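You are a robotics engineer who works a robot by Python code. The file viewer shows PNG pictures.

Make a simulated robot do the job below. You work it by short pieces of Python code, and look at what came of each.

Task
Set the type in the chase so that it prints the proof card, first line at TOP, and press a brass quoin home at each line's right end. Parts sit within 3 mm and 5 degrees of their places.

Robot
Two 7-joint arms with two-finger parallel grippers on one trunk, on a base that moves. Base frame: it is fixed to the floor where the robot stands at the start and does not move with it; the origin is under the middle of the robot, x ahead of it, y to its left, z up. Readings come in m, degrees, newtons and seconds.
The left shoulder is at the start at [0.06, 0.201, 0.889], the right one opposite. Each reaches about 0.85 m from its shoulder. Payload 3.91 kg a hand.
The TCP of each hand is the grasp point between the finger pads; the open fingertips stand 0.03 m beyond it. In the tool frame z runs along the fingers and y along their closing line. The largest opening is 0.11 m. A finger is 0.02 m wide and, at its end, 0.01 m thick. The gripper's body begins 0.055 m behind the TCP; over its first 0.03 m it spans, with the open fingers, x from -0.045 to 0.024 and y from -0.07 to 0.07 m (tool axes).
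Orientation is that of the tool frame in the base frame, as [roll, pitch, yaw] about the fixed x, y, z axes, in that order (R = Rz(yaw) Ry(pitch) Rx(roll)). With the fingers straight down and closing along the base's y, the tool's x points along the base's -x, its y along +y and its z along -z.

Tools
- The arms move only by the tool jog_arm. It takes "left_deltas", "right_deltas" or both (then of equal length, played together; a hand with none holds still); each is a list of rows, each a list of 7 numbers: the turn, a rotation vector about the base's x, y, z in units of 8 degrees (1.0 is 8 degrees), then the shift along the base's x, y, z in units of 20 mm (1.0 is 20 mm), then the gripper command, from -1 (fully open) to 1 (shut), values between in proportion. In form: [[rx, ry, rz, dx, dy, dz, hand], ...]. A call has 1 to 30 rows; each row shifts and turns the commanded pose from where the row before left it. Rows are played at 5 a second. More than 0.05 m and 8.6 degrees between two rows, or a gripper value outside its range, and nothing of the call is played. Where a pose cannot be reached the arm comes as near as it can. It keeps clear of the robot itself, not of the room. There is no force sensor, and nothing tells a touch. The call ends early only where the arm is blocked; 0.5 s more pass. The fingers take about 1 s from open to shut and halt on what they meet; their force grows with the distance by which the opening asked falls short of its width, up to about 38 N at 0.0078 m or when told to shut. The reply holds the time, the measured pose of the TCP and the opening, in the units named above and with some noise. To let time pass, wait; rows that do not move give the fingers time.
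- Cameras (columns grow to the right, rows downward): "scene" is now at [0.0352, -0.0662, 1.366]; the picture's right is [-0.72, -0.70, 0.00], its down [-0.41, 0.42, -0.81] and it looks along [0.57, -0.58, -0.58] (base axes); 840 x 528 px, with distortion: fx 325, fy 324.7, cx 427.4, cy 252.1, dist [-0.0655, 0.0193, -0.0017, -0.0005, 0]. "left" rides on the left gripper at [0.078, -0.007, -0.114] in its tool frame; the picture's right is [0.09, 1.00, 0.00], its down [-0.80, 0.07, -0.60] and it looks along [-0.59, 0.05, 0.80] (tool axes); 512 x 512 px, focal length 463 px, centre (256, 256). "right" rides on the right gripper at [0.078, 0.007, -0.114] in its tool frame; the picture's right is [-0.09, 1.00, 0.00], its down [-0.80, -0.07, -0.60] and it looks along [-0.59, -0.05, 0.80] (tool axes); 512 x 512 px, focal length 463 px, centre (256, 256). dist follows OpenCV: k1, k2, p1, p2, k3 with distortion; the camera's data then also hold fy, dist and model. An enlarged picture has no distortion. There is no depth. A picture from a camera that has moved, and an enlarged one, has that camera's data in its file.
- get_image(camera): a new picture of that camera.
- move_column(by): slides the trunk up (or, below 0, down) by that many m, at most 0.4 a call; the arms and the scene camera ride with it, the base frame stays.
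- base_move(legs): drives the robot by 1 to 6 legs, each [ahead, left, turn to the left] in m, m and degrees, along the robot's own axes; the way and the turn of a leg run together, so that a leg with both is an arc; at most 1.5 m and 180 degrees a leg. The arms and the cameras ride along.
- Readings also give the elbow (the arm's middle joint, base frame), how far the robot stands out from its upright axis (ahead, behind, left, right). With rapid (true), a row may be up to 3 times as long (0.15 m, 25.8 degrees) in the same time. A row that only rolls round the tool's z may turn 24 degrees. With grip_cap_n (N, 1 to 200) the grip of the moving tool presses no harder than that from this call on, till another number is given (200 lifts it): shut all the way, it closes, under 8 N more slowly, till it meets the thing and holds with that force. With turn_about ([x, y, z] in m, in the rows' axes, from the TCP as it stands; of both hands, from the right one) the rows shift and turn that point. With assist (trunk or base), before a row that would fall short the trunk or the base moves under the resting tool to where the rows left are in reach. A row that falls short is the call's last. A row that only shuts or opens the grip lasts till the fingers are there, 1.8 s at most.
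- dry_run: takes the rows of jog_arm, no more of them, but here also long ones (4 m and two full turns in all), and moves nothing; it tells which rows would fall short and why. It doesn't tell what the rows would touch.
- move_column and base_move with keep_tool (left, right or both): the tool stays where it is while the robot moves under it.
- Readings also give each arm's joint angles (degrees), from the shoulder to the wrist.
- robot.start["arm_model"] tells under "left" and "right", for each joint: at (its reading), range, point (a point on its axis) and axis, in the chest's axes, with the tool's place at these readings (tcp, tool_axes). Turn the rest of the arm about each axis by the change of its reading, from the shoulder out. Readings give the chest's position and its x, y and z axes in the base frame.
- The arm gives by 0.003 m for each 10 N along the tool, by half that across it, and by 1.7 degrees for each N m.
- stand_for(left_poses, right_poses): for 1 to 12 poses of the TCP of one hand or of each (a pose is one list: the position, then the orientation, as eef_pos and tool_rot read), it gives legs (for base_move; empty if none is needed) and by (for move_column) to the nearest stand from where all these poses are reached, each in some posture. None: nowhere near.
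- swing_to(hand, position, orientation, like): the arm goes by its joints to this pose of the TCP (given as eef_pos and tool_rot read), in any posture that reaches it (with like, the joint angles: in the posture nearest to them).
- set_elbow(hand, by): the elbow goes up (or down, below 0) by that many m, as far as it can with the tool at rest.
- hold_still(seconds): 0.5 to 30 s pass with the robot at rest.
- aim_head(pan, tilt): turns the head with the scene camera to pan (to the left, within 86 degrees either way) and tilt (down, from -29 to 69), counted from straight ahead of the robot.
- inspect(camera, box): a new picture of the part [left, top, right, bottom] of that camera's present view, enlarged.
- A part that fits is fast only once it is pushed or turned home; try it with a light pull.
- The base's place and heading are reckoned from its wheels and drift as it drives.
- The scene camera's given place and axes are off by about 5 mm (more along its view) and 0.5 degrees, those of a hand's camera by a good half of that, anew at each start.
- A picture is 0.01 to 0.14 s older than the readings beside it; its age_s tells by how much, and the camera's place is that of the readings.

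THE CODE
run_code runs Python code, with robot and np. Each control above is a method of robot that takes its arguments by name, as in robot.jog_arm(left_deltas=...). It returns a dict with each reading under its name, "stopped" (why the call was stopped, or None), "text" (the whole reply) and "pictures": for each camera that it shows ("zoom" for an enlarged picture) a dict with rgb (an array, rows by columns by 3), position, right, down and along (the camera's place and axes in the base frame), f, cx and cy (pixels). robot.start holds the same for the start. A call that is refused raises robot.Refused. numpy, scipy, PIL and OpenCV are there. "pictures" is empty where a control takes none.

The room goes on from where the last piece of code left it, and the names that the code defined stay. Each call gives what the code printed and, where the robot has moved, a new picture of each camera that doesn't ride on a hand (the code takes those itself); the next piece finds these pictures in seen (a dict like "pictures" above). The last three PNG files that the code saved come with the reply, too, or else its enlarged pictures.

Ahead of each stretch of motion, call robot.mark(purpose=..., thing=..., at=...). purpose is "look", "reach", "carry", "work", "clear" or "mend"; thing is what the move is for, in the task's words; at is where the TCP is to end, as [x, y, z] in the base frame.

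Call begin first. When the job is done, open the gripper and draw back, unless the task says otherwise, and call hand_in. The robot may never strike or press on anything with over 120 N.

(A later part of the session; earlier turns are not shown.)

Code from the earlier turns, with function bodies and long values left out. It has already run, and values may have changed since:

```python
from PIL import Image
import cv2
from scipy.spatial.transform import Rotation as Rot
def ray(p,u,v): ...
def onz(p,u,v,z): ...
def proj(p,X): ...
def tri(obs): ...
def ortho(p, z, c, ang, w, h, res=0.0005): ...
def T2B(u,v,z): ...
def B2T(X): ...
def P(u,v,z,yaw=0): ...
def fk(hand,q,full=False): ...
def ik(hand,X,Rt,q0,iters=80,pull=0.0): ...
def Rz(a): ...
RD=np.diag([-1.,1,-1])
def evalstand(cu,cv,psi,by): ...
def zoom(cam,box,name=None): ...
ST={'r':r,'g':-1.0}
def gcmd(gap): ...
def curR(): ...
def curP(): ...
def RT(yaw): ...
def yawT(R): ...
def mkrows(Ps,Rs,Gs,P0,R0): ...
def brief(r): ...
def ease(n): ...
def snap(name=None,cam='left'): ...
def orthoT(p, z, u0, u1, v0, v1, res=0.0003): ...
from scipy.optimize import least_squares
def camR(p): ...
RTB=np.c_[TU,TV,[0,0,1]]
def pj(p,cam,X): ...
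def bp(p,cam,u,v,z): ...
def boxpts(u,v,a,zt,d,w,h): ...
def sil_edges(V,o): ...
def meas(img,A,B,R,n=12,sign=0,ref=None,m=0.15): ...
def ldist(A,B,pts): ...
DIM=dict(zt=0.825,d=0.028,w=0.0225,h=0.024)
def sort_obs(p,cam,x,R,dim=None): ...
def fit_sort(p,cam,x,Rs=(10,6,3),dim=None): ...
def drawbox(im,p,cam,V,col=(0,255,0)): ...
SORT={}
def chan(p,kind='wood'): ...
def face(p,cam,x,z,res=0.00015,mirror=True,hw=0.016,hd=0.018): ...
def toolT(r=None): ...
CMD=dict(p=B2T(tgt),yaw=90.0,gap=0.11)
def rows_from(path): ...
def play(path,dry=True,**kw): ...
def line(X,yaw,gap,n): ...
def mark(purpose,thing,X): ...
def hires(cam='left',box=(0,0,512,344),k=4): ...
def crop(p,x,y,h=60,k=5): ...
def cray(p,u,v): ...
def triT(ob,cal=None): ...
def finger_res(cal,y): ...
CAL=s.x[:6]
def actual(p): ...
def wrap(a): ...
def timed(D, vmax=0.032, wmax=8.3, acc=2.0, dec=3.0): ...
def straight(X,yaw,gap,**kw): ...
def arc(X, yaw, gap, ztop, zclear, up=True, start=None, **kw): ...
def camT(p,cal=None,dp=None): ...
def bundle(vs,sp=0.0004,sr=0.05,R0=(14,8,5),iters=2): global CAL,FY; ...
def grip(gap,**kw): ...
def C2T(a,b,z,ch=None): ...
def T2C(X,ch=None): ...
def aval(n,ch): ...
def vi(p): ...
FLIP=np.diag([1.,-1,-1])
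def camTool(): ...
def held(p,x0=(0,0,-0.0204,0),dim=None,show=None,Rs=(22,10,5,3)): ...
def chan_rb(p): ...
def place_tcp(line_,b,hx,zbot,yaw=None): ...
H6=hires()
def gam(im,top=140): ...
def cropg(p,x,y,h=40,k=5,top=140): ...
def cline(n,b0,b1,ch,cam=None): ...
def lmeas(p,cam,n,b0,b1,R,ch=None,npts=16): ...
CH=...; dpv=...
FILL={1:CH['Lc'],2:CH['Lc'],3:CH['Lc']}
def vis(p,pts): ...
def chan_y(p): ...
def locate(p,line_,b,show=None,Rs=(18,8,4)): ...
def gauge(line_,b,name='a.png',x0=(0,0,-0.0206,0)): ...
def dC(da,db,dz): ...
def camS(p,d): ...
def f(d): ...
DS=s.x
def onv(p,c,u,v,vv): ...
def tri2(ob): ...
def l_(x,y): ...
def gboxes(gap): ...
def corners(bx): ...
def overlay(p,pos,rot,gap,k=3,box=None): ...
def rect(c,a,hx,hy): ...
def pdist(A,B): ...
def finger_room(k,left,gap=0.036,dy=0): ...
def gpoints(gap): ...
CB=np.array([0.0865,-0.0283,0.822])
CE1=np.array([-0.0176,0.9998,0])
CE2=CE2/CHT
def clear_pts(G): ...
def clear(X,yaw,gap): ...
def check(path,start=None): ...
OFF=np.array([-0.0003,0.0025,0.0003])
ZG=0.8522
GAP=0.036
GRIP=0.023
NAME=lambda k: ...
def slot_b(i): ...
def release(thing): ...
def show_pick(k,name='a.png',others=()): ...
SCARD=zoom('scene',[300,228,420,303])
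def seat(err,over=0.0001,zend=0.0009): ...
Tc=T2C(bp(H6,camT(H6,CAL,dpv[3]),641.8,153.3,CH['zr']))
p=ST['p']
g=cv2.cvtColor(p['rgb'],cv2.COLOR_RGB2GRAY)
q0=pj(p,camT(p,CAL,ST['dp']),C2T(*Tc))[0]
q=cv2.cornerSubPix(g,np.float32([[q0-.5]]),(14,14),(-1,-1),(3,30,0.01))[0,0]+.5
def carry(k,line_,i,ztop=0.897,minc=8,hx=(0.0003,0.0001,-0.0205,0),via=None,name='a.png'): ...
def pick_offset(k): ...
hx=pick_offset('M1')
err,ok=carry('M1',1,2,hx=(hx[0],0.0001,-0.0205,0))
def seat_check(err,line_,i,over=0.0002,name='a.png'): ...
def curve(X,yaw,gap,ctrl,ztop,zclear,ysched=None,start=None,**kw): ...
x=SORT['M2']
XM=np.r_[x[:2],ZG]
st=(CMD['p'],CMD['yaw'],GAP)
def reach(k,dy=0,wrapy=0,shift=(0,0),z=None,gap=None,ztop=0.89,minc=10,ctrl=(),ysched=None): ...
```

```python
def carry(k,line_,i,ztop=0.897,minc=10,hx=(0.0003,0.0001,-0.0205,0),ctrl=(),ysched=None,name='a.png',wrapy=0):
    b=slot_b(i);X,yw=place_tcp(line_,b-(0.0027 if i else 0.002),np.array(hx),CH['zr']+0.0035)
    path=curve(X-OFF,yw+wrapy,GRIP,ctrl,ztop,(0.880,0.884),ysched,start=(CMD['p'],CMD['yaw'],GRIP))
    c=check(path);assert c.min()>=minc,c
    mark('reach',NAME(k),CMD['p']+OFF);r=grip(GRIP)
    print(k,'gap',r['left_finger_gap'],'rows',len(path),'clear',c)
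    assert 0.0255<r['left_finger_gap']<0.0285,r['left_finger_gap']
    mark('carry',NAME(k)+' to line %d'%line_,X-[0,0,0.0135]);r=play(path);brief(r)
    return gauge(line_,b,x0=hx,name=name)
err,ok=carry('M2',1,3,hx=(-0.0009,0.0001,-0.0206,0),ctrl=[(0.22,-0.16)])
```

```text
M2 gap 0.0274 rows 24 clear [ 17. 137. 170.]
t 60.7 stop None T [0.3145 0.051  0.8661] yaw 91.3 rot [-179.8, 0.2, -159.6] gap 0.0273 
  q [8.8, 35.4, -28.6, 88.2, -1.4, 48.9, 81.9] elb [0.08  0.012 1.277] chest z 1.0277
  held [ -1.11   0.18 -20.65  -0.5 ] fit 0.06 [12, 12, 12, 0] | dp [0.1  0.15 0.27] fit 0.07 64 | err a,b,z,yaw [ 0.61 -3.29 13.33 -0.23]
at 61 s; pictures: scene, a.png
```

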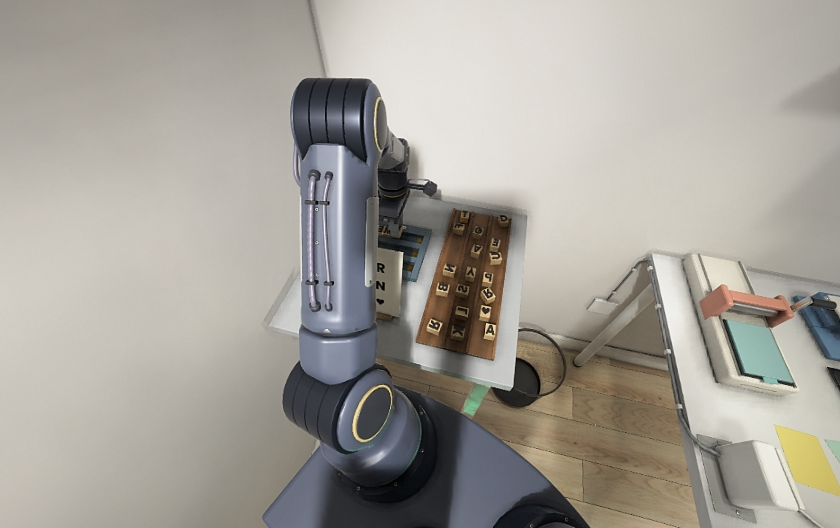

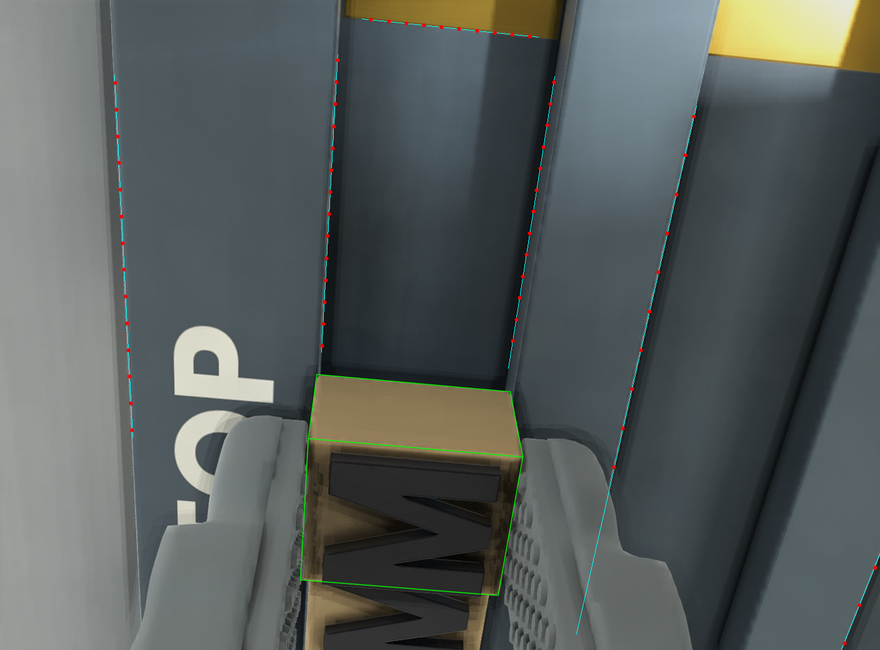

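```python
e=seat_check(err,1,3)
x=SORT['U'];XU=np.r_[x[:2],ZG];st=(CMD['p'],CMD['yaw'],GAP)
path=curve(XU-OFF,90+x[2],GAP,(),0.89,(0.872,0.876),start=st);print(len(path),check(path,st),robot.dry_run(left_deltas=rows_from(path))['text'])
def chestT():
    r=ST['r'];return B2T(r['chest position']),RTB.T@np.array(r['chest axes']).T
def iksim(path):
    o,Rc=chestT();q=np.array(ST['r']['left_joint angles']);out=[]
    for X,y,g in path:
        q,e=ik('left',Rc.T@(X+OFF-o),Rc.T@Rz(y)@RD,q);out.append((q.round(0),round(e,4),(Rc@fk('left',q,True)[2][3]+o).round(3)))
    return out
for o in iksim(path)[::3]: print(o)
# S: rectify the proof's and the sort's, compare both ways up
cS=camS(SCARD,DS)
aa,hh=np.meshgrid(np.arange(0.170,0.130,-0.0001),np.arange(0.148,0.104,-0.0001))
Xc=CB-[0.0015,0,0]+aa[...,None]*CE1+hh[...,None]*CE2
Pp=pj(SCARD,cS,Xc.reshape(-1,3)).reshape(*aa.shape,2).astype(np.float32)-.5
cardS=cv2.remap(SCARD['rgb'],Pp[...,0],Pp[...,1],cv2.INTER_CUBIC);Image.fromarray(cardS).save('b.png')
```

```text
held [ -1.07   0.46 -19.84  -2.53] fit 0.44 [5, 12, 12, 8] | dp [-0.08  0.37 -0.1 ] fit 0.11 60 | err a,b,z,yaw [ 0.35 -0.77  2.06 -2.4 ]
17 [104.  94. 167.] left hand would fall short: row 15 (row 15: joint 7 at its end (1 is at the shoulder); short by 0.009 m and 3.0 degrees; another posture of the arm reaches the last pose; with assist the robot looks for a place from which the rows are in reach)
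(array([ 10.,  36., -28.,  88.,  -1.,  49.,  81.]), np.float64(0.0), array([0.083, 0.015, 1.273]))
(array([ -1.,  35., -34.,  89.,   1.,  51., 105.]), np.float64(0.0), array([ 0.07 , -0.017,  1.288]))
(array([-12.,  39., -40.,  90.,   6.,  51., 134.]), np.float64(0.0), array([ 0.066, -0.061,  1.29 ]))
(array([-22.,  44., -45.,  89.,  13.,  52., 161.]), np.float64(0.0), array([ 0.06 , -0.11 ,  1.285]))
(array([-39.,  67., -75.,  86.,  49.,  65., 170.]), np.float64(0.0002), array([ 0.029, -0.248,  1.221]))
(array([ -39.,  102., -111.,   84.,   90.,   96.,  170.]), np.float64(0.0329), array([ 0.016, -0.329,  1.031]))
at 62 s; pictures: scene, a.png, b.png
```

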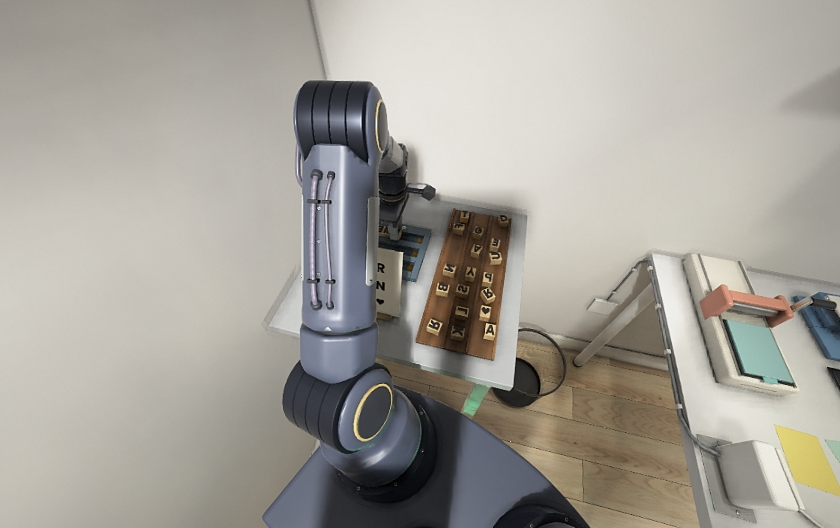

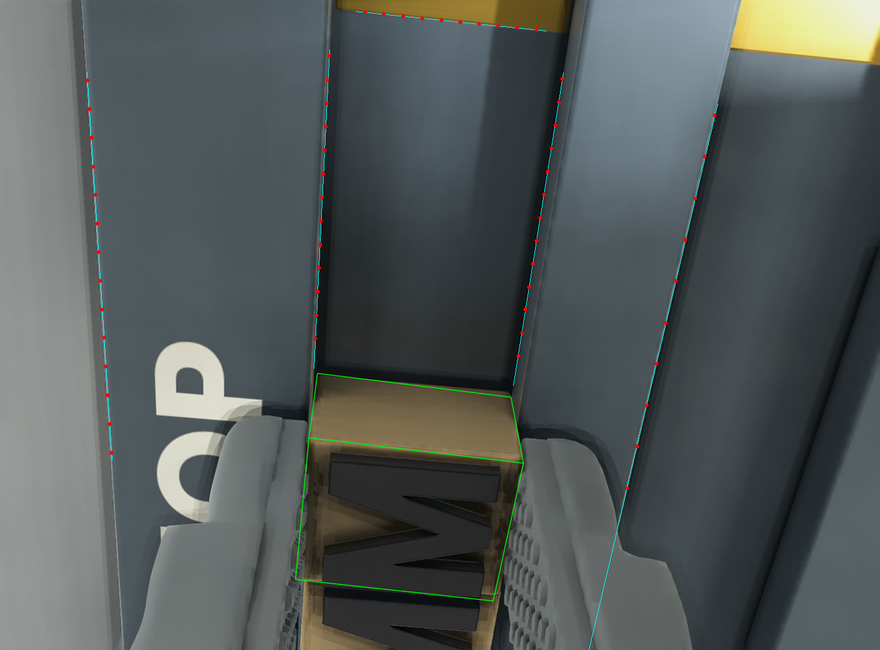

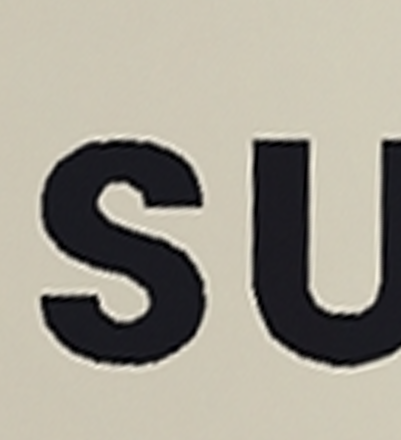

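```python
def locate(p,line_,b,show=None,Rs=(18,8,4),flip=False,own=True):
    dp=np.zeros(6);E=[]
    for ln in (1,2,3):
        for sd in 'fn':
            if ln!=line_ and (sd=='f')!=(ln>line_): continue
            if flip:
                if ln==line_: continue
                lo,hi=max(0.02,b-0.02),min(FILL[ln]-0.004,b+0.06)
            else:
                hi=min(FILL[ln]-0.004,b+0.03) if ln!=line_ else b-0.012
                lo=max(0.02,b-0.06)
            if hi-lo>0.004 and abs(ln-line_)<2: E.append(('%d%s'%(ln,sd),lo,hi,1.0 if ln==line_ or flip else 0.5))
    if line_==1: E.append(('of',b-0.01,min(b+0.05,0.145),0.7) if flip else ('of',max(0.0,b-0.05),b,0.3))
    def yl_segs(cam):
        S=[]
        if b<0.075:
            a0=(2-line_)*CH['pitch'];h=CH['cw']/2
            if flip:
                if line_<3: a0-=CH['pitch'];S.append((C2T(a0+h*0.3,CH['yl'],CH['zf']),C2T(a0-h*0.8,CH['yl'],CH['zf']),C2T(a0,0.008,CH['zf'])))
                return S
            S.append((C2T(a0+h*0.8,CH['yl'],CH['zf']),C2T(a0-h*0.8,CH['yl'],CH['zf']),C2T(a0,0.008,CH['zf'])))
            for sd in 'fn':
                A,B=cline('%d%s'%(line_,sd),0.004,0.0145,CH,cam);S.append((A,B,C2T(a0,0.008,CH['zf'])))
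        return S
    for R in Rs:
        cam=camT(p,CAL,dp);M=[]
        for n,lo,hi,w in E:
            pts=lmeas(p,cam,n,lo,hi,R,npts=14)
            if len(pts): pts=pts[vis(p,pts)]
            if len(pts): M.append((cline(n,lo,hi,CH,cam),pts,w))
        for A,B,rf in yl_segs(cam):
            Pp=pj(p,cam,[A,B,rf]);pts=meas(chan_y(p),Pp[0],Pp[1],R,n=10,sign=1,ref=Pp[2],m=0.05)
            if len(pts): pts=pts[vis(p,pts)]
            if len(pts): M.append((np.array([A,B]),pts,0.6))
        if b>0.115 and not flip:
            a0=(2-line_)*CH['pitch']
            rg=(a0-0.036,a0-0.066) if line_<3 else (a0+0.034,a0+0.06)
            if line_==2: rg=(a0-0.036,a0-0.066)
            pts=lmeas(p,cam,'lo',*rg,R,npts=8) if line_<3 else []
            if len(pts): pts=pts[vis(p,pts)]
            if len(pts): M.append((cline('lo',*rg,CH),pts,0.6))
        def f(y):
            c=camT(p,CAL,y);o=[]
            for L_,pts,w in M:
                Pp=pj(p,c,L_);o.append(w*ldist(Pp[0],Pp[1],pts))
            return np.concatenate(o+[y[:3]/[0.002,0.001,0.0004],y[3:]/np.radians([0.05,0.05,0.15])])
        s=least_squares(f,dp,loss='cauchy',f_scale=max(0.8,R/4),x_scale=[1e-3]*6);dp=s.x
    if show is not None:
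        c=camT(p,CAL,dp)
        for L_,pts,w in M:
            Pp=pj(p,c,L_).astype(int);cv2.line(show,tuple(Pp[0].tolist()),tuple(Pp[1].tolist()),(0,255,255),1)
            for q in pts.astype(int): cv2.circle(show,tuple(q.tolist()),3,(255,0,0),-1)
    return dp,float(np.median(np.abs(s.fun[:-6]))),sum(len(m[1]) for m in M)
def gauge(line_,b,name='a.png',x0=(0,0,-0.0206,0),flip=False,fixed=False,size=(704,520)):
    p=hires(box=(96,0,448,260));im=p['rgb'].copy()
    if fixed:
        hx=np.array(x0);e1=0;n1=[12];drawbox(im,p,camTool(),boxpts(hx[0],hx[1],hx[3],hx[2],DIM['w'],DIM['d'],DIM['h']))
    else: hx,e1,n1=held(p,x0,show=im)
    dp,e2,n2=locate(p,line_,b,show=im,flip=flip)
    o,Rt=toolT();Rt=Rot.from_rotvec(dp[3:]).as_matrix()@Rt
    c=T2C(o+dp[:3]+Rt@FLIP@(hx[:3]-[0,0,DIM['h']]))
    yaw=wrap(np.degrees(np.arctan2(-Rt[1,0],-Rt[0,0]))+hx[3]-90-CH['yaw']+(180 if flip else 0))
    err=np.array([c[0]-(2-line_)*CH['pitch'],c[1]-b,c[2]-CH['zf'],yaw])
    print('  held',(hx*[1e3,1e3,1e3,1]).round(2),'fit %.2f'%e1,n1,'| dp',(dp[:3]*1e3).round(2),'fit %.2f'%e2,n2,'| err a,b,z,yaw',(err*[1e3,1e3,1e3,1]).round(2))
    if name: Image.fromarray(im).resize(size,Image.LANCZOS).save(name)
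    ST['p']=p;ST['hx']=hx;ST['dp']=dp
    return err,(e1<0.6 and e2<0.7 and n2>=12 and min(n1[:3])>=6)
def seat_check(err,line_,i,over=0.0004,name='a.png',flip=False):
    assert abs(err[0])<0.0018 and abs(err[3])<1.5 and -0.006<err[1]<0 and 0.0105<err[2]<0.016,err
    r=seat(err,over,zend=0.0006)
    e,ok=gauge(line_,slot_b(i),x0=tuple(ST['hx']),name=name,flip=flip,fixed=True)
    FILL[line_]=slot_b(i)-0.0125
    return e
release('type M');reach('U',wrapy=-180);show_pick('U','b.png');hx=pick_offset('U')
assert abs(hx[0])<0.002 and abs(hx[1])<0.0025
r=grip(GRIP);print(r['left_finger_gap'])
p=hires(box=(96,0,448,260));im=p['rgb'].copy();hx,e,n=held(p,(hx[0],0.0001,-0.0205,0),show=im);print(hx,e,n)
Image.fromarray(im[450:1000,380:950]).save('a.png')
```

```text
U rows 13 clear [104. 138. 167.]
t 65.8 stop None T [ 0.3027 -0.2125  0.8531] yaw 18.7 rot [179.8, -0.1, 127.8] gap 0.0361 
  q [-7.9, 47.1, -9.3, 84.3, -17.1, 50.8, 52.3] elb [ 0.102 -0.077  1.256] chest z 1.0264
  miss [ 0.1 -1.4  0.9]
  between fingers [ -0.3  -0.1 -21.5   0.3] fit 0.11 [12, 12, 12, 4]
0.0274
[-0.0006  0.0002 -0.0215  0.4413] 0.20792640830251044 [12, 12, 12, 4]
at 66 s; pictures: scene, b.png, a.png
```

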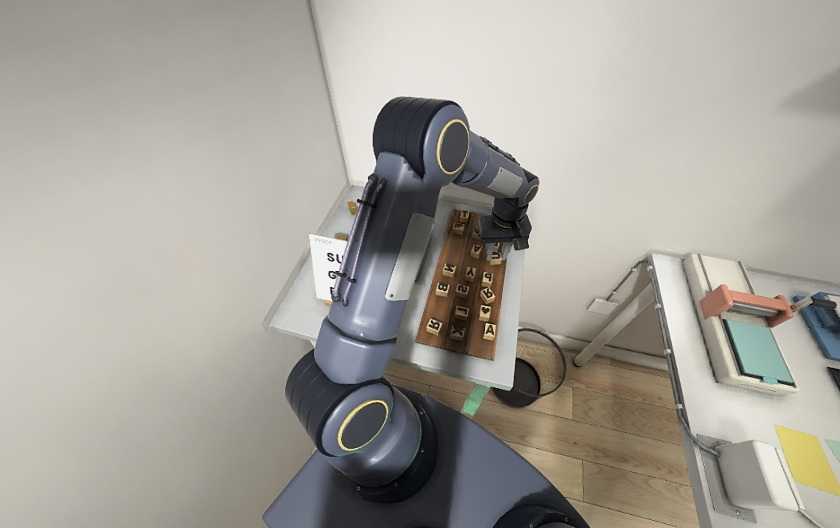

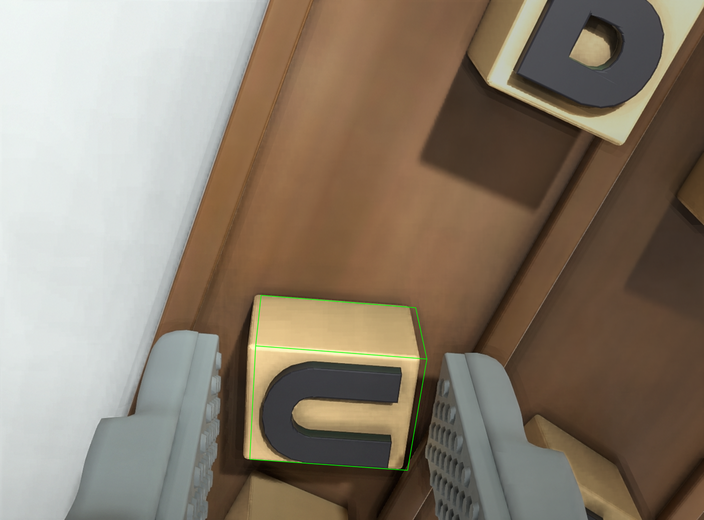

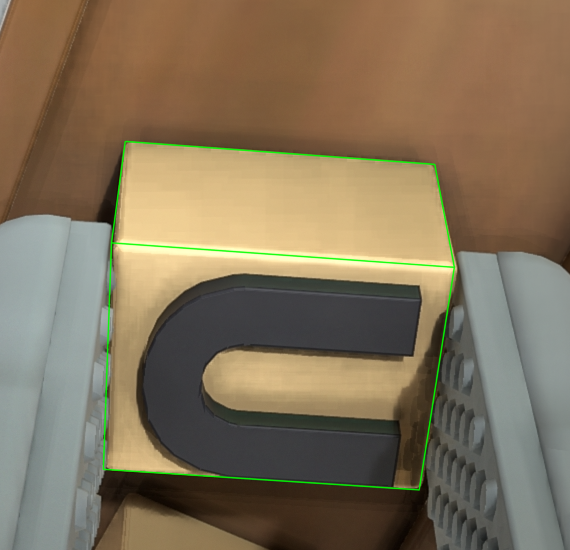

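```python
def carry_flip(k,line_,i,hx,ztop=0.897,ctrl=(),ysched=None,minc=10):
    b=slot_b(i);X,yw=place_tcp(line_,b-0.0032,np.array(hx),CH['zr']+0.0035,yaw=-90+CH['yaw'])
    path=curve(X-OFF,yw,GRIP,ctrl,ztop,(0.881,0.885),ysched);c=check(path);print(k,'rows',len(path),'clear',c);assert c.min()>=minc
    mark('carry',NAME(k)+' to line %d'%line_,X-[0,0,0.0135]);r=play(path);brief(r)
    return gauge(line_,b,x0=hx,flip=True,fixed=True,size=(1056,780))
hx[3]=0.1
err,ok=carry_flip('U',1,4,hx)
```

```text
U rows 18 clear [ 65. 136. 139.]
t 70.8 stop None T [0.3146 0.0299 0.8688] yaw -88.8 rot [-179.9, 0.1, 20.3] gap 0.0273 
  q [32.9, 33.2, 10.5, 88.8, -30.0, 53.6, -75.2] elb [0.068 0.091 1.258] chest z 1.0272
  held [ -0.56   0.21 -21.55   0.1 ] fit 0.00 [12] | dp [ 0.55  0.39 -0.  ] fit 0.02 33 | err a,b,z,yaw [ 0.2  -4.08 14.85  0.36]
at 71 s; pictures: scene, a.png
```

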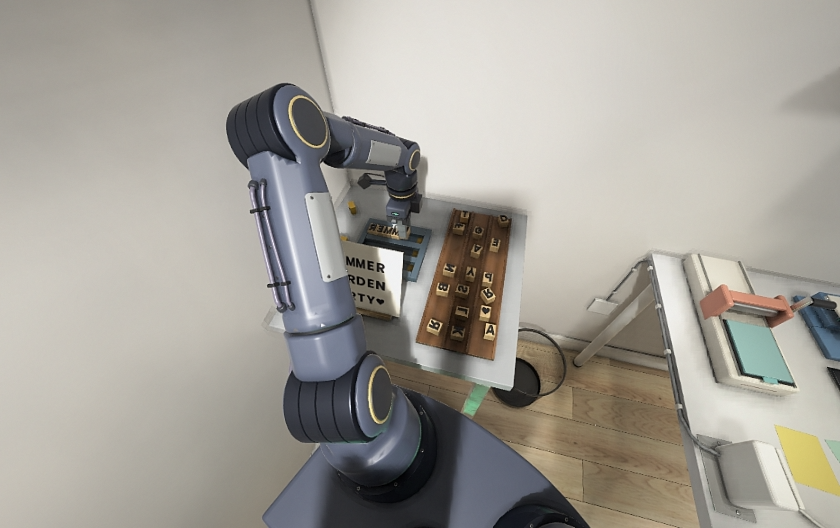

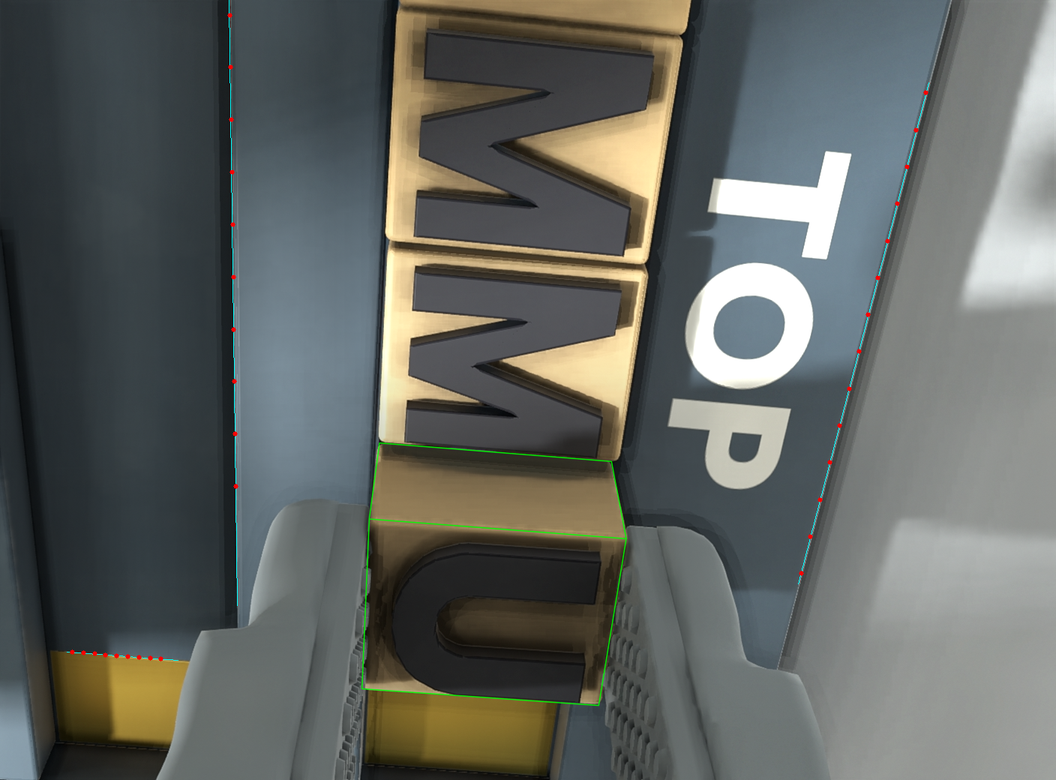

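```python
e=seat_check(err,1,4,flip=True)
assert abs(e[0])<0.001 and e[2]<0.003
release('type U');reach('S',wrapy=-180,z=0.868,shift=(-0.001,0))
def relook(k,others=(),name='b.png'):
    p=hires(box=(0,0,512,300));cam=camT(p,CAL);im=p['rgb'].copy();ST['p']=p;out={}
    for j in (k,)+tuple(others):
        x,ob,e=fit_sort(p,cam,SORT[j],(22,10,5,3));out[j]=x;print(' ',j,((x-SORT[j])*[1e3,1e3,1]).round(1),'fit %.2f'%e)
        drawbox(im,p,cam,boxpts(*x,**DIM))
    Image.fromarray(im).resize((1024,600),Image.LANCZOS).save(name);return out
o=relook('S',('B',))
```

```text
held [ -0.56   0.21 -21.55   0.1 ] fit 0.00 [12] | dp [ 0.68 -0.32  0.67] fit 0.04 32 | err a,b,z,yaw [-0.32 -1.35 -0.47 -0.18]
S rows 14 clear [  5. 137. 135.]
Traceback (most recent call last):
  File "code50", line 4, in <module>
    release('type U');reach('S',wrapy=-180,z=0.868,shift=(-0.001,0))
                      ~~~~~^^^^^^^^^^^^^^^^^^^^^^^^^^^^^^^^^^^^^^^^^
  File "code45", line 6, in reach
    assert c.min()>=minc
           ^^^^^^^^^^^^^
AssertionError
at 73 s; pictures: scene, a.png
```

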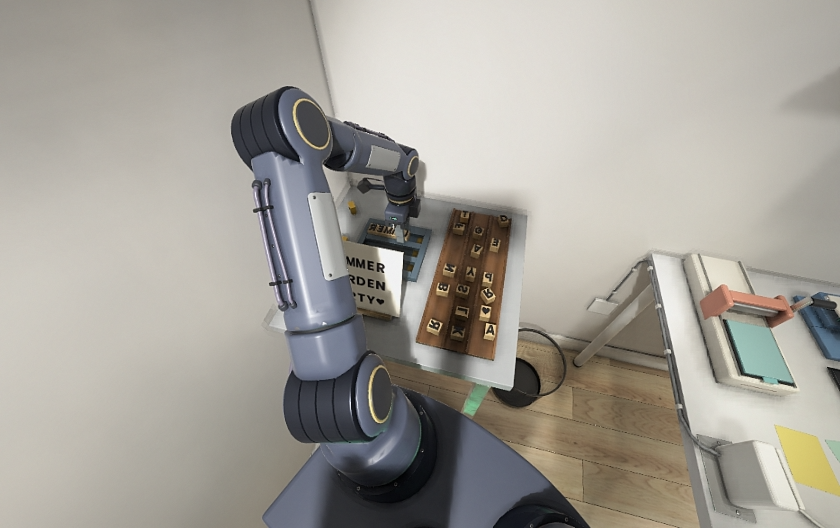

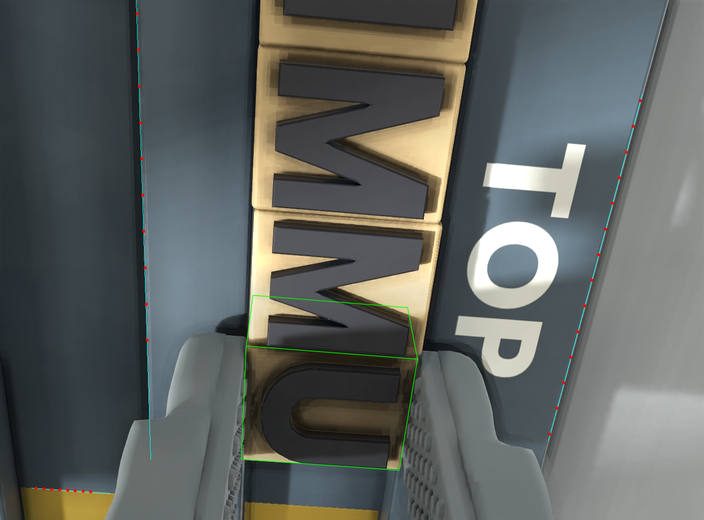

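```python
def plan(X,yaw,gap,ztop,zclear,start=None,want=22):
    st=start or (CMD['p'],CMD['yaw'],CMD['gap']);X=np.array(X,float)
    ends=np.minimum(clear(st[0]+OFF,st[1],st[2]),clear(X+OFF,yaw,gap))*1000
    need=np.minimum(want,ends-4)
    mid=(st[0][:2]+X[:2])/2;best=None
    cands=[(0,0)]+[(m*np.cos(a),m*np.sin(a)) for m in (0.03,0.06,0.1,0.14) for a in np.radians([0,-45,-90,180,-135])]
    for d in cands:
        for nm,ys in (('lin',None),('late',lambda h:h**1.6),('early',lambda h:1-(1-h)**1.6)):
            path=curve(X,yaw,gap,[mid+d] if any(d) else (),ztop,zclear,ys,start=st);c=check(path,st);sc=(c-need).min()
            if best is None or sc>best[0]: best=(sc,path,c,d,nm)
            if sc>=0: return path,c
    print('best',best[0],best[3],best[4]);return best[1],best[2]
def reach(k,dy=0,wrapy=0,shift=(0,0),z=None,gap=None,ztop=0.89,minc=9):
    x=SORT[k];yaw=90+x[2]+dy+wrapy
    X=np.r_[x[:2]+Rz(x[2])[:2,:2]@np.array(shift),ZG if z is None else z]
    path,c=plan(X-OFF,yaw,gap or GAP,ztop,(0.872,0.876));print(k,'rows',len(path),'clear',c)
    assert c.min()>=minc
    mark('reach',NAME(k),np.r_[X[:2],ZG]);r=play(path);brief(r);print('  miss',((toolT()[0]-X)*1e3).round(1))
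def relook(k,others=(),name='b.png'):
    p=hires(box=(0,0,512,300));cam=camT(p,CAL);im=p['rgb'].copy();ST['p']=p;out={}
    for j in (k,)+tuple(others):
        x,ob,e=fit_sort(p,cam,SORT[j],(22,10,5,3));out[j]=x;print(' ',j,((x-SORT[j])*[1e3,1e3,1]).round(1),'fit %.2f'%e)
        drawbox(im,p,cam,boxpts(*x,**DIM))
    Image.fromarray(im).resize((1024,600),Image.LANCZOS).save(name);return out
reach('S',wrapy=-180,z=0.868,shift=(-0.001,0))
o=relook('S',('B',))
p=ST['p'];fs=face(p,camT(p,CAL),o['S'],DIM['zt']+0.002,res=0.0001,hw=0.014,hd=0.016)
Image.fromarray(np.hstack([cardS[90:410,0:245],fs,fs[::-1,::-1]])).resize((1610,640),Image.BICUBIC).save('a.png')
```

```text
S rows 15 clear [ 24. 137. 135.]
t 77.2 stop None T [ 0.1877 -0.1503  0.8693] yaw -3.2 rot [179.8, 0.1, 105.9] gap 0.0362 
  q [-6.8, 29.0, -6.6, 114.0, -26.7, 40.5, 39.8] elb [ 0.036 -0.015  1.313] chest z 1.0269
  miss [1.9 0.2 1.3]
  S [1.2 0.4 0. ] fit 0.37
  B [ 1.4  0.5 -0.4] fit 0.18
at 77 s; pictures: scene, b.png, a.png
```

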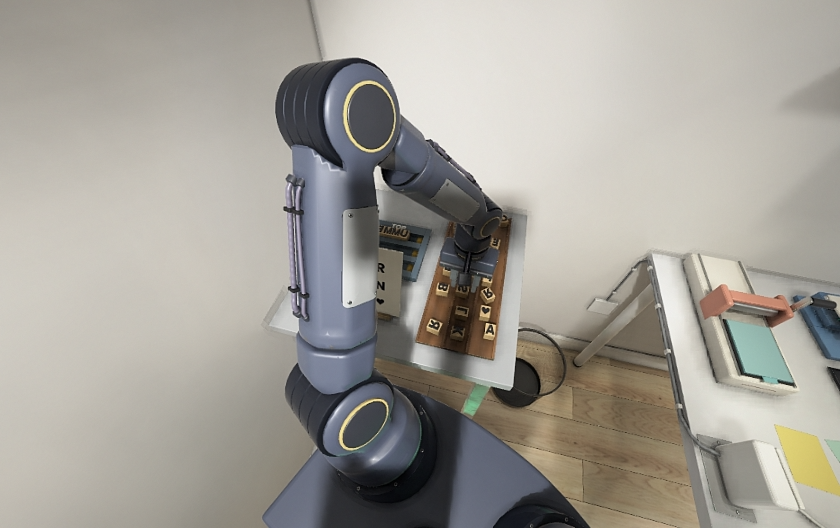

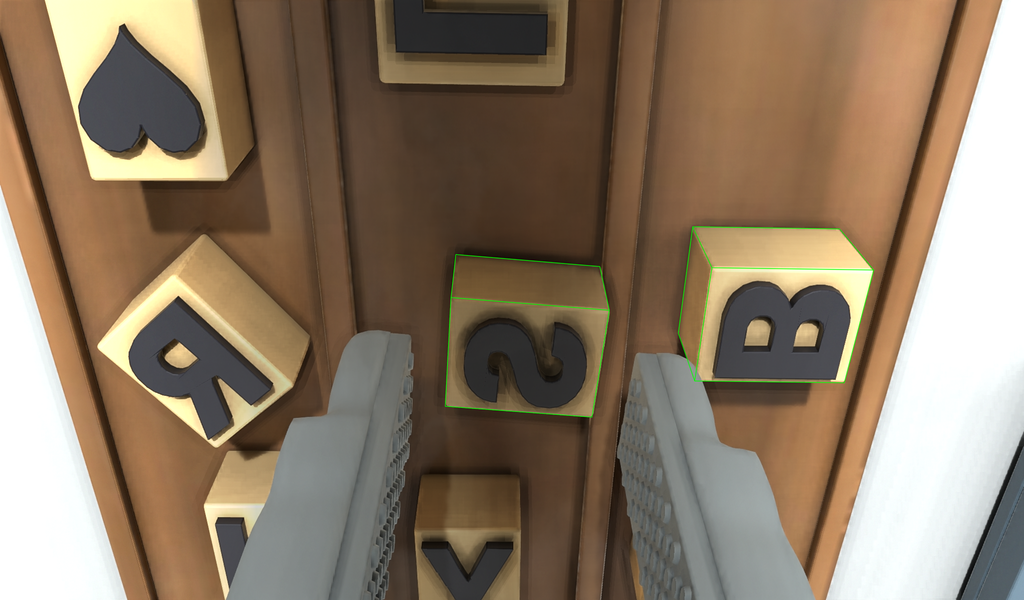

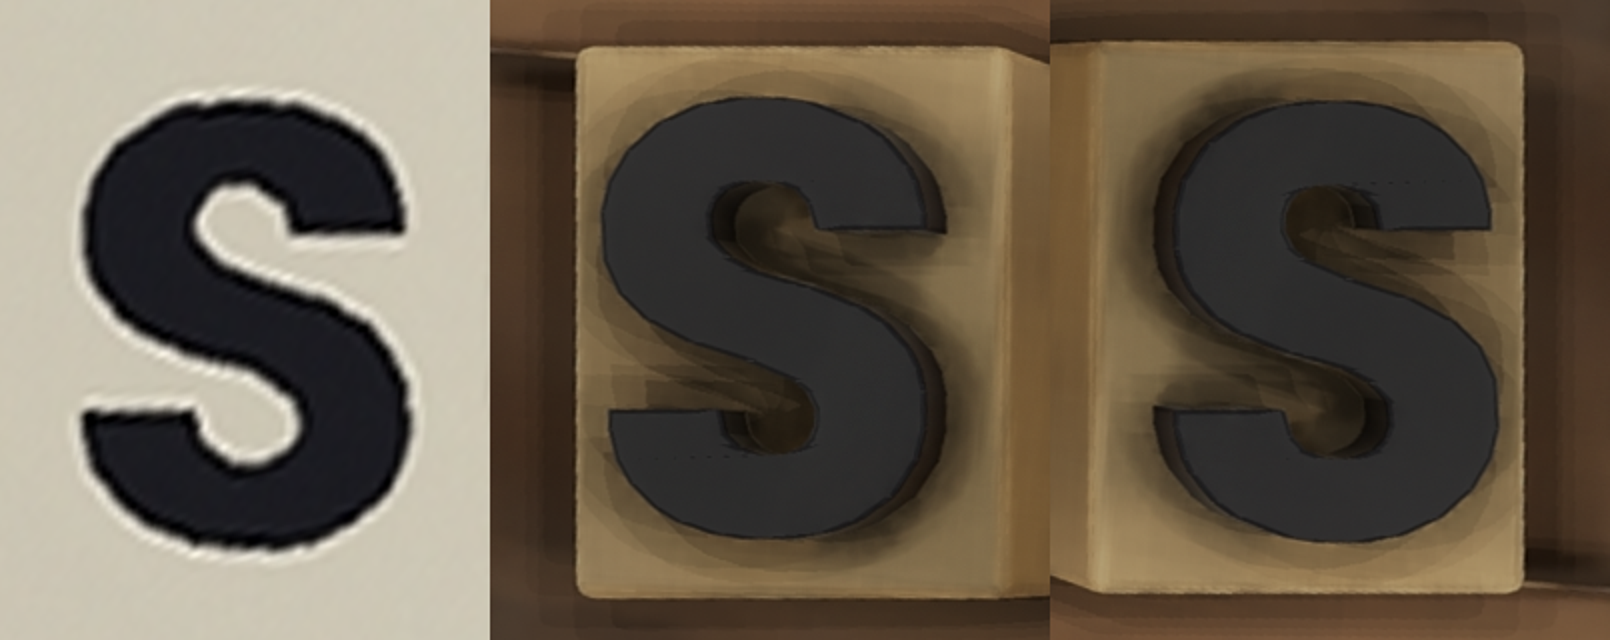

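```python
def descend(k,x,shift=(0,0),gap=None):
    X=np.r_[x[:2]+Rz(x[2])[:2,:2]@np.array(shift),ZG];d=X-toolT()[0];d[2]=ZG-OFF[2]-CMD['p'][2]
    p=CMD['p'];y=CMD['yaw'];g=gap or CMD['gap']
    r=play([(p+d*[1,1,0.1],y,g),(p+d*[1,1,0.55],y,g),(p+d,y,g)],dry=False);brief(r)
def carry(k,line_,i,ztop=0.897,minc=9,hx=(0.0003,0.0001,-0.0205,0),name='a.png',want=22):
    b=slot_b(i);X,yw=place_tcp(line_,b-(0.003 if i else 0.002),np.array(hx),CH['zr']+0.0035)
    path,c=plan(X-OFF,yw,GRIP,ztop,(0.880,0.884),start=(CMD['p'],CMD['yaw'],GRIP),want=want)
    assert c.min()>=minc,c
    mark('reach',NAME(k),CMD['p']+OFF);r=grip(GRIP)
    print(k,'gap',r['left_finger_gap'],'rows',len(path),'clear',c)
    assert 0.0255<r['left_finger_gap']<0.0285,r['left_finger_gap']
    mark('carry',NAME(k)+' to line %d'%line_,X-[0,0,0.0135]);r=play(path);brief(r)
    return gauge(line_,b,x0=hx,name=name)
descend('S',o['S'],shift=(-0.0012,0));SORT['S']=o['S'];show_pick('S','b.png');hx=pick_offset('S')
assert abs(hx[0])<0.002 and abs(hx[1])<0.003
err,ok=carry('S',1,5,hx=(hx[0],0.0001,hx[2],0))
```

```text
t 78.1 stop None T [ 0.1841 -0.1514  0.8536] yaw -3.2 rot [179.8, 0.0, 105.9] gap 0.0362 
  q [-6.7, 31.1, -7.4, 114.9, -27.6, 37.5, 40.8] elb [ 0.043 -0.02   1.305] chest z 1.0269
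  between fingers [ -1.8  -1.4 -21.6   0. ] fit 0.15 [12, 12, 9, 12]
S gap 0.027 rows 16 clear [ 48. 137. 215.]
t 82.8 stop None T [0.3147 0.0069 0.867 ] yaw 90.9 rot [-179.8, 0.3, -160.0] gap 0.027 
  q [4.0, 36.0, -27.2, 89.6, -3.5, 48.6, 88.7] elb [ 0.077 -0.003  1.282] chest z 1.0269
  held [ -0.84   0.18 -23.14  -0.06] fit 0.45 [12, 12, 12, 12] | dp [-0.48 -0.46  2.04] fit 0.29 43 | err a,b,z,yaw [-0.55 -4.26 13.51 -0.17]
at 83 s; pictures: scene, b.png, a.png
```

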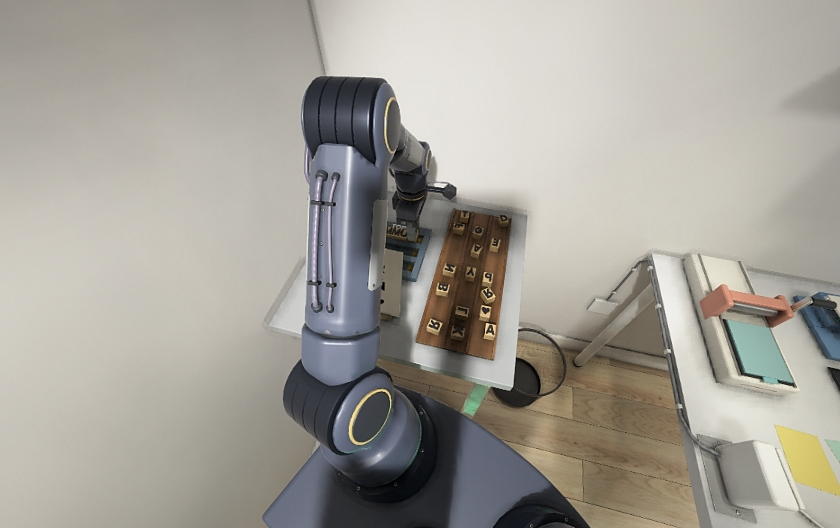

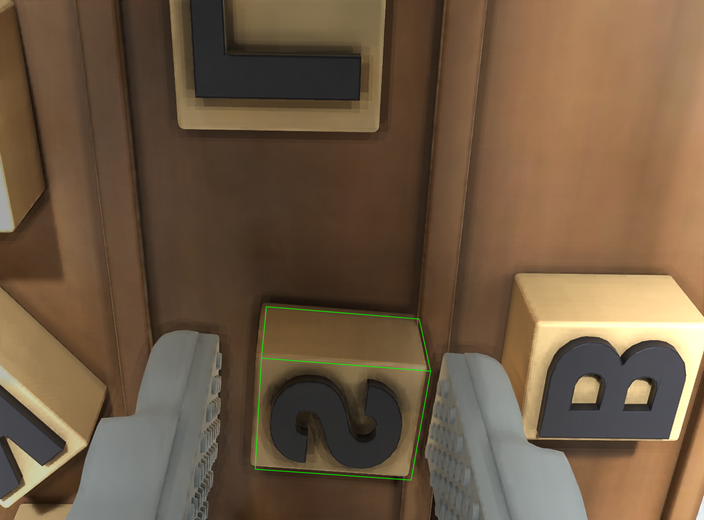

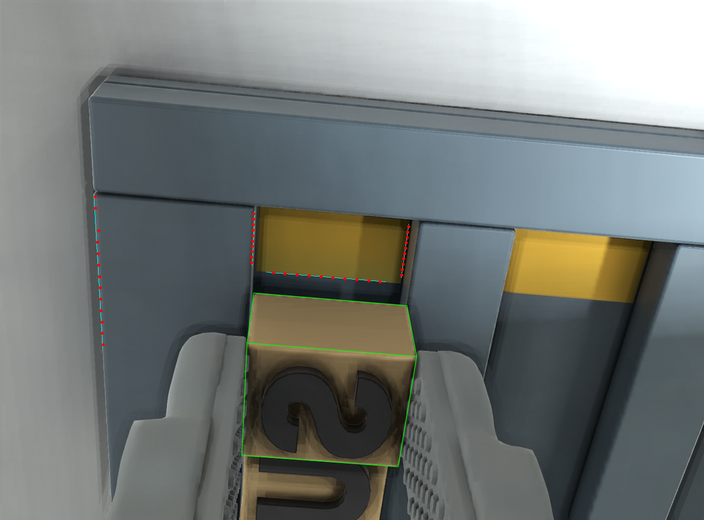

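```python
p=ST['p'];im=gam(p['rgb'],200);hx,e,n=held(p,(-0.0018,0.0001,-0.0216,0),show=im);print(hx)
Image.fromarray(im[380:1000,440:1060]).resize((1240,1240),Image.BICUBIC).save('a.png')
```

```text
[-0.0008  0.0002 -0.0231 -0.0569]
at 83 s; pictures: a.png
```

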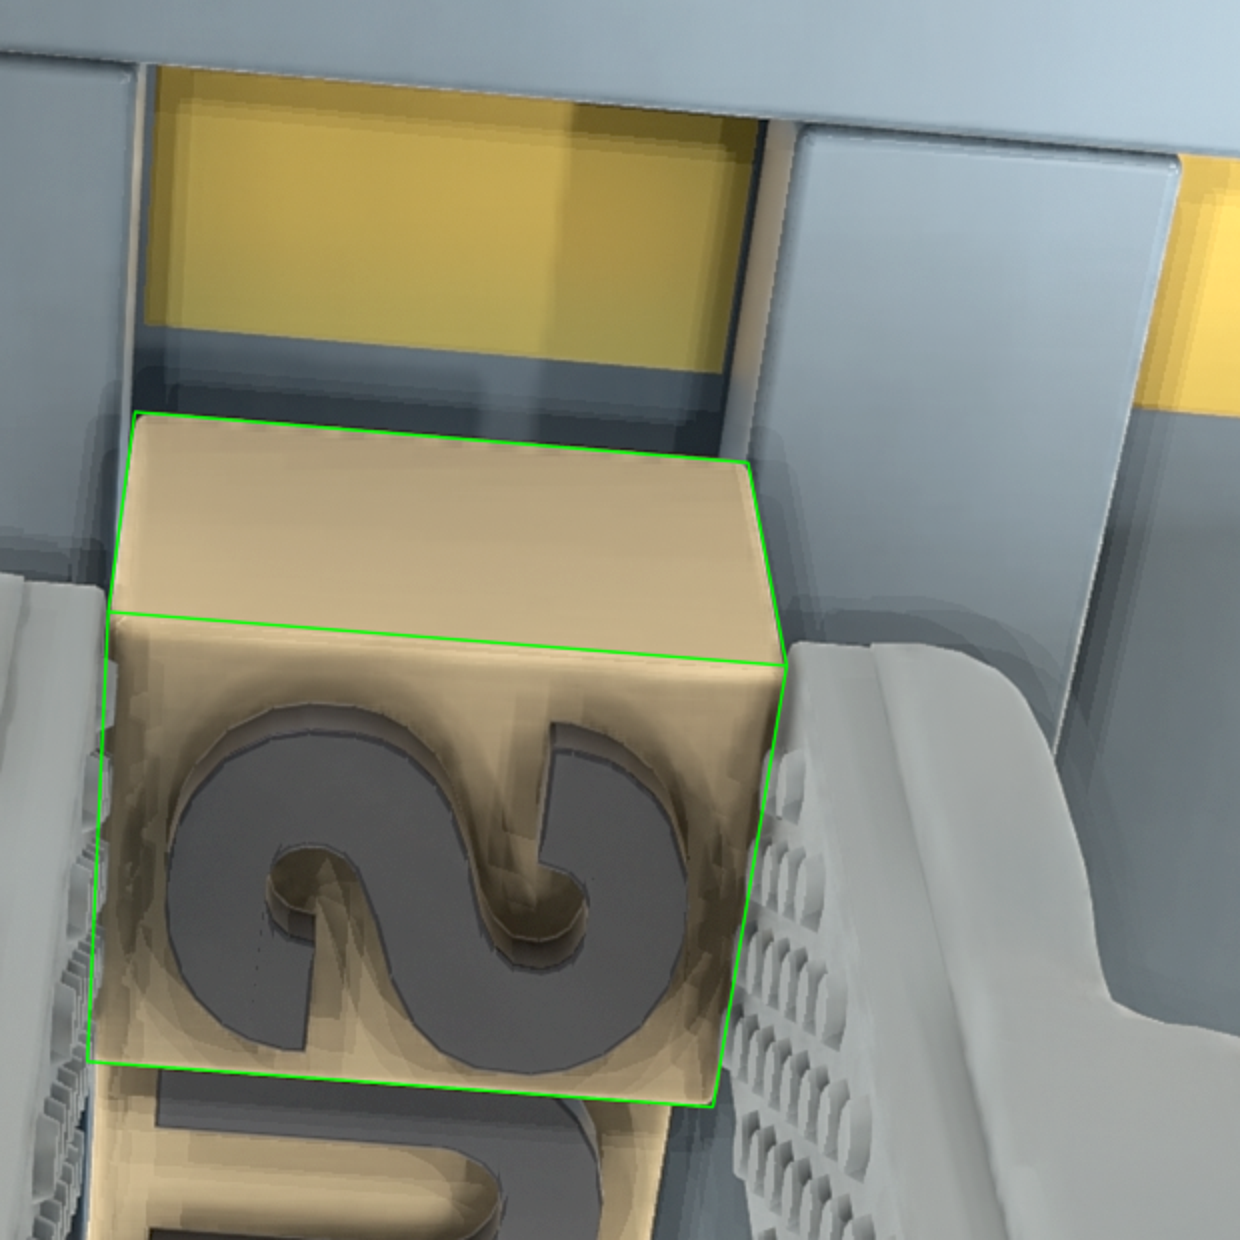

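```python
import inspect as _i
def locate(p,line_,b,show=None,Rs=(18,8,4),flip=False):
    dp=np.zeros(6);E=[]
    for ln in (1,2,3):
        for sd in 'fn':
            if ln!=line_ and (sd=='f')!=(ln>line_): continue
            if flip:
                if ln==line_: continue
                lo,hi=max(0.02,b-0.02),min(FILL[ln]-0.004,b+0.06)
            else:
                hi=min(FILL[ln]-0.004,b+0.03) if ln!=line_ else b-0.012
                lo=max(0.02,b-0.06)
            if hi-lo>0.004 and abs(ln-line_)<2: E.append(('%d%s'%(ln,sd),lo,hi,1.0 if ln==line_ or flip else 0.5))
    if line_==1: E.append(('of',b-0.01,min(b+0.05,0.145),0.7) if flip else ('of',max(0.0,b-0.05),b,0.3))
    S=[]
    if b<0.075:
        a0=(2-line_)*CH['pitch'];h=0.01395;zy=CH['zf']+0.0002
        if flip: a0-=CH['pitch'];S.append((C2T(a0+h*0.3,CH['yl'],zy),C2T(a0-h*0.8,CH['yl'],zy),C2T(a0,0.008,zy)))
        else:
            S.append((C2T(a0+h*0.8,CH['yl'],zy),C2T(a0-h*0.8,CH['yl'],zy),C2T(a0,0.008,zy)))
            for sg in (1,-1): S.append((C2T(a0+sg*h,0.005,zy),C2T(a0+sg*h,0.0145,zy),C2T(a0,0.008,zy)))
    for R in Rs:
        cam=camT(p,CAL,dp);M=[]
        for n,lo,hi,w in E:
            pts=lmeas(p,cam,n,lo,hi,R,npts=14)
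            if len(pts): pts=pts[vis(p,pts)]
            if len(pts): M.append((cline(n,lo,hi,CH,cam),pts,w))
        for A,B,rf in S:
            Pp=pj(p,cam,[A,B,rf]);pts=meas(chan_y(p),Pp[0],Pp[1],R,n=10,sign=1,ref=Pp[2],m=0.05)
            if len(pts): pts=pts[vis(p,pts)]
            if len(pts): M.append((np.array([A,B]),pts,0.5))
        if b>0.115 and not flip and line_<3:
            a0=(2-line_)*CH['pitch'];rg=(a0-0.036,a0-0.066);pts=lmeas(p,cam,'lo',*rg,R,npts=8)
            if len(pts): pts=pts[vis(p,pts)]
            if len(pts): M.append((cline('lo',*rg,CH),pts,0.6))
        def f(y):
            c=camT(p,CAL,y);o=[]
            for L_,pts,w in M:
                Pp=pj(p,c,L_);o.append(w*ldist(Pp[0],Pp[1],pts))
            return np.concatenate(o+[y[:3]/[0.002,0.001,0.0003],y[3:]/np.radians([0.05,0.05,0.15])])
        s=least_squares(f,dp,loss='cauchy',f_scale=max(1.2,R/4),x_scale=[1e-3]*6);dp=s.x
    if show is not None:
        c=camT(p,CAL,dp)
        for L_,pts,w in M:
            Pp=pj(p,c,L_).astype(int);cv2.line(show,tuple(Pp[0].tolist()),tuple(Pp[1].tolist()),(0,255,255),1)
            for q in pts.astype(int): cv2.circle(show,tuple(q.tolist()),3,(255,0,0),-1)
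    return dp,float(np.median(np.abs(s.fun[:-6]))),sum(len(m[1]) for m in M)
err,ok=gauge(1,slot_b(5),x0=(-0.0012,0.0002,-0.0225,0),name=None)
e=seat_check(err,1,5,over=0.0003)
p=ST['p'];print(held(p,tuple(ST['hx']),Rs=(8,5,3)));brief(ST['r'])
```

```text
held [ -0.84   0.19 -23.14  -0.07] fit 0.46 [12, 12, 12, 12] | dp [-0.13 -0.    1.12] fit 0.16 46 | err a,b,z,yaw [-0.2  -3.81 12.59 -0.16]
  held [ -0.84   0.19 -23.14  -0.07] fit 0.00 [12] | dp [0.48 0.   0.11] fit 0.26 36 | err a,b,z,yaw [ 0.51 -0.55  0.88 -0.26]
(array([-0.0008,  0.0003, -0.0232,  0.074 ]), 0.31856210867286644, [12, 11, 12, 12])
t 84.1 stop None T [0.3148 0.0103 0.8563] yaw 90.8 rot [-179.9, 0.2, -160.1] gap 0.027 
  q [5.2, 37.2, -26.9, 89.6, -3.0, 47.0, 87.8] elb [ 0.084 -0.004  1.273] chest z 1.0269
at 84 s; pictures: scene, a.png
```

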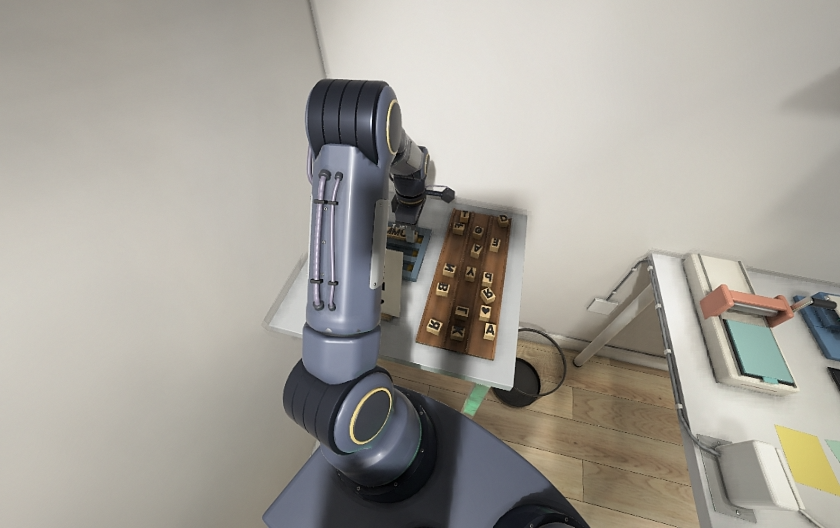

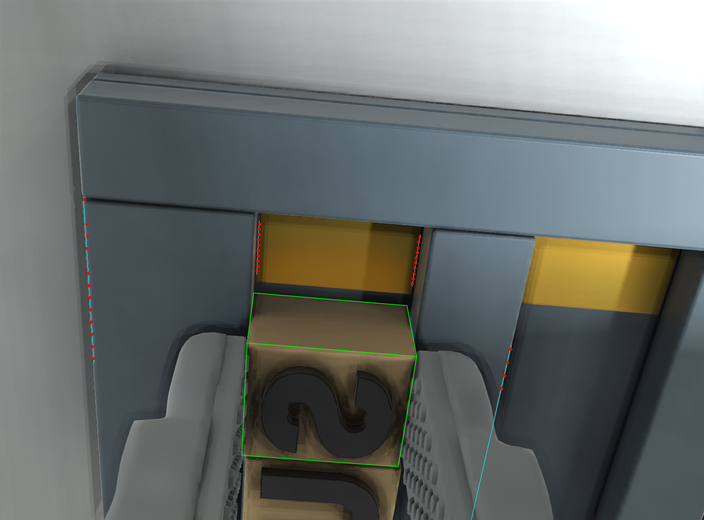

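```python
ZG=0.8517
def take(k,**kw):
    reach(k,**kw);show_pick(k,'b.png');hx=pick_offset(k)
    assert abs(hx[0])<0.0028 and abs(hx[1])<0.0028,hx
    return (hx[0],0.00015,float(np.clip(hx[2],-0.022,-0.019)),0)
release('type S');hx=take('N',wrapy=-180)
err,ok=carry('N',2,0,hx=hx)
```

```text
N rows 16 clear [ 61. 137. 211.]
t 88.6 stop None T [ 0.2362 -0.1081  0.8524] yaw -4.9 rot [179.8, -0.2, 104.2] gap 0.0362 
  q [2.8, 32.4, -6.3, 106.6, -25.7, 41.2, 27.5] elb [0.061 0.003 1.294] chest z 1.0271
  miss [-0.2 -0.9  0.7]
  between fingers [ -1.2  -0.5 -20.6   0.2] fit 0.12 [12, 12, 12, 0]
N gap 0.0273 rows 16 clear [ 42. 183. 104.]
t 93.8 stop None T [0.2688 0.1179 0.8668] yaw 90.8 rot [179.8, -0.3, -160.1] gap 0.0273 
  q [17.5, 28.9, -27.7, 94.5, -2.6, 46.4, 72.7] elb [0.053 0.047 1.288] chest z 1.0271
  held [ -1.25   0.17 -19.41   0.25] fit 0.12 [12, 12, 12, 0] | dp [-0.73  0.62  0.06] fit 0.08 44 | err a,b,z,yaw [ 0.84 -1.12 15.05  0.2 ]
at 94 s; pictures: scene, b.png, a.png
```

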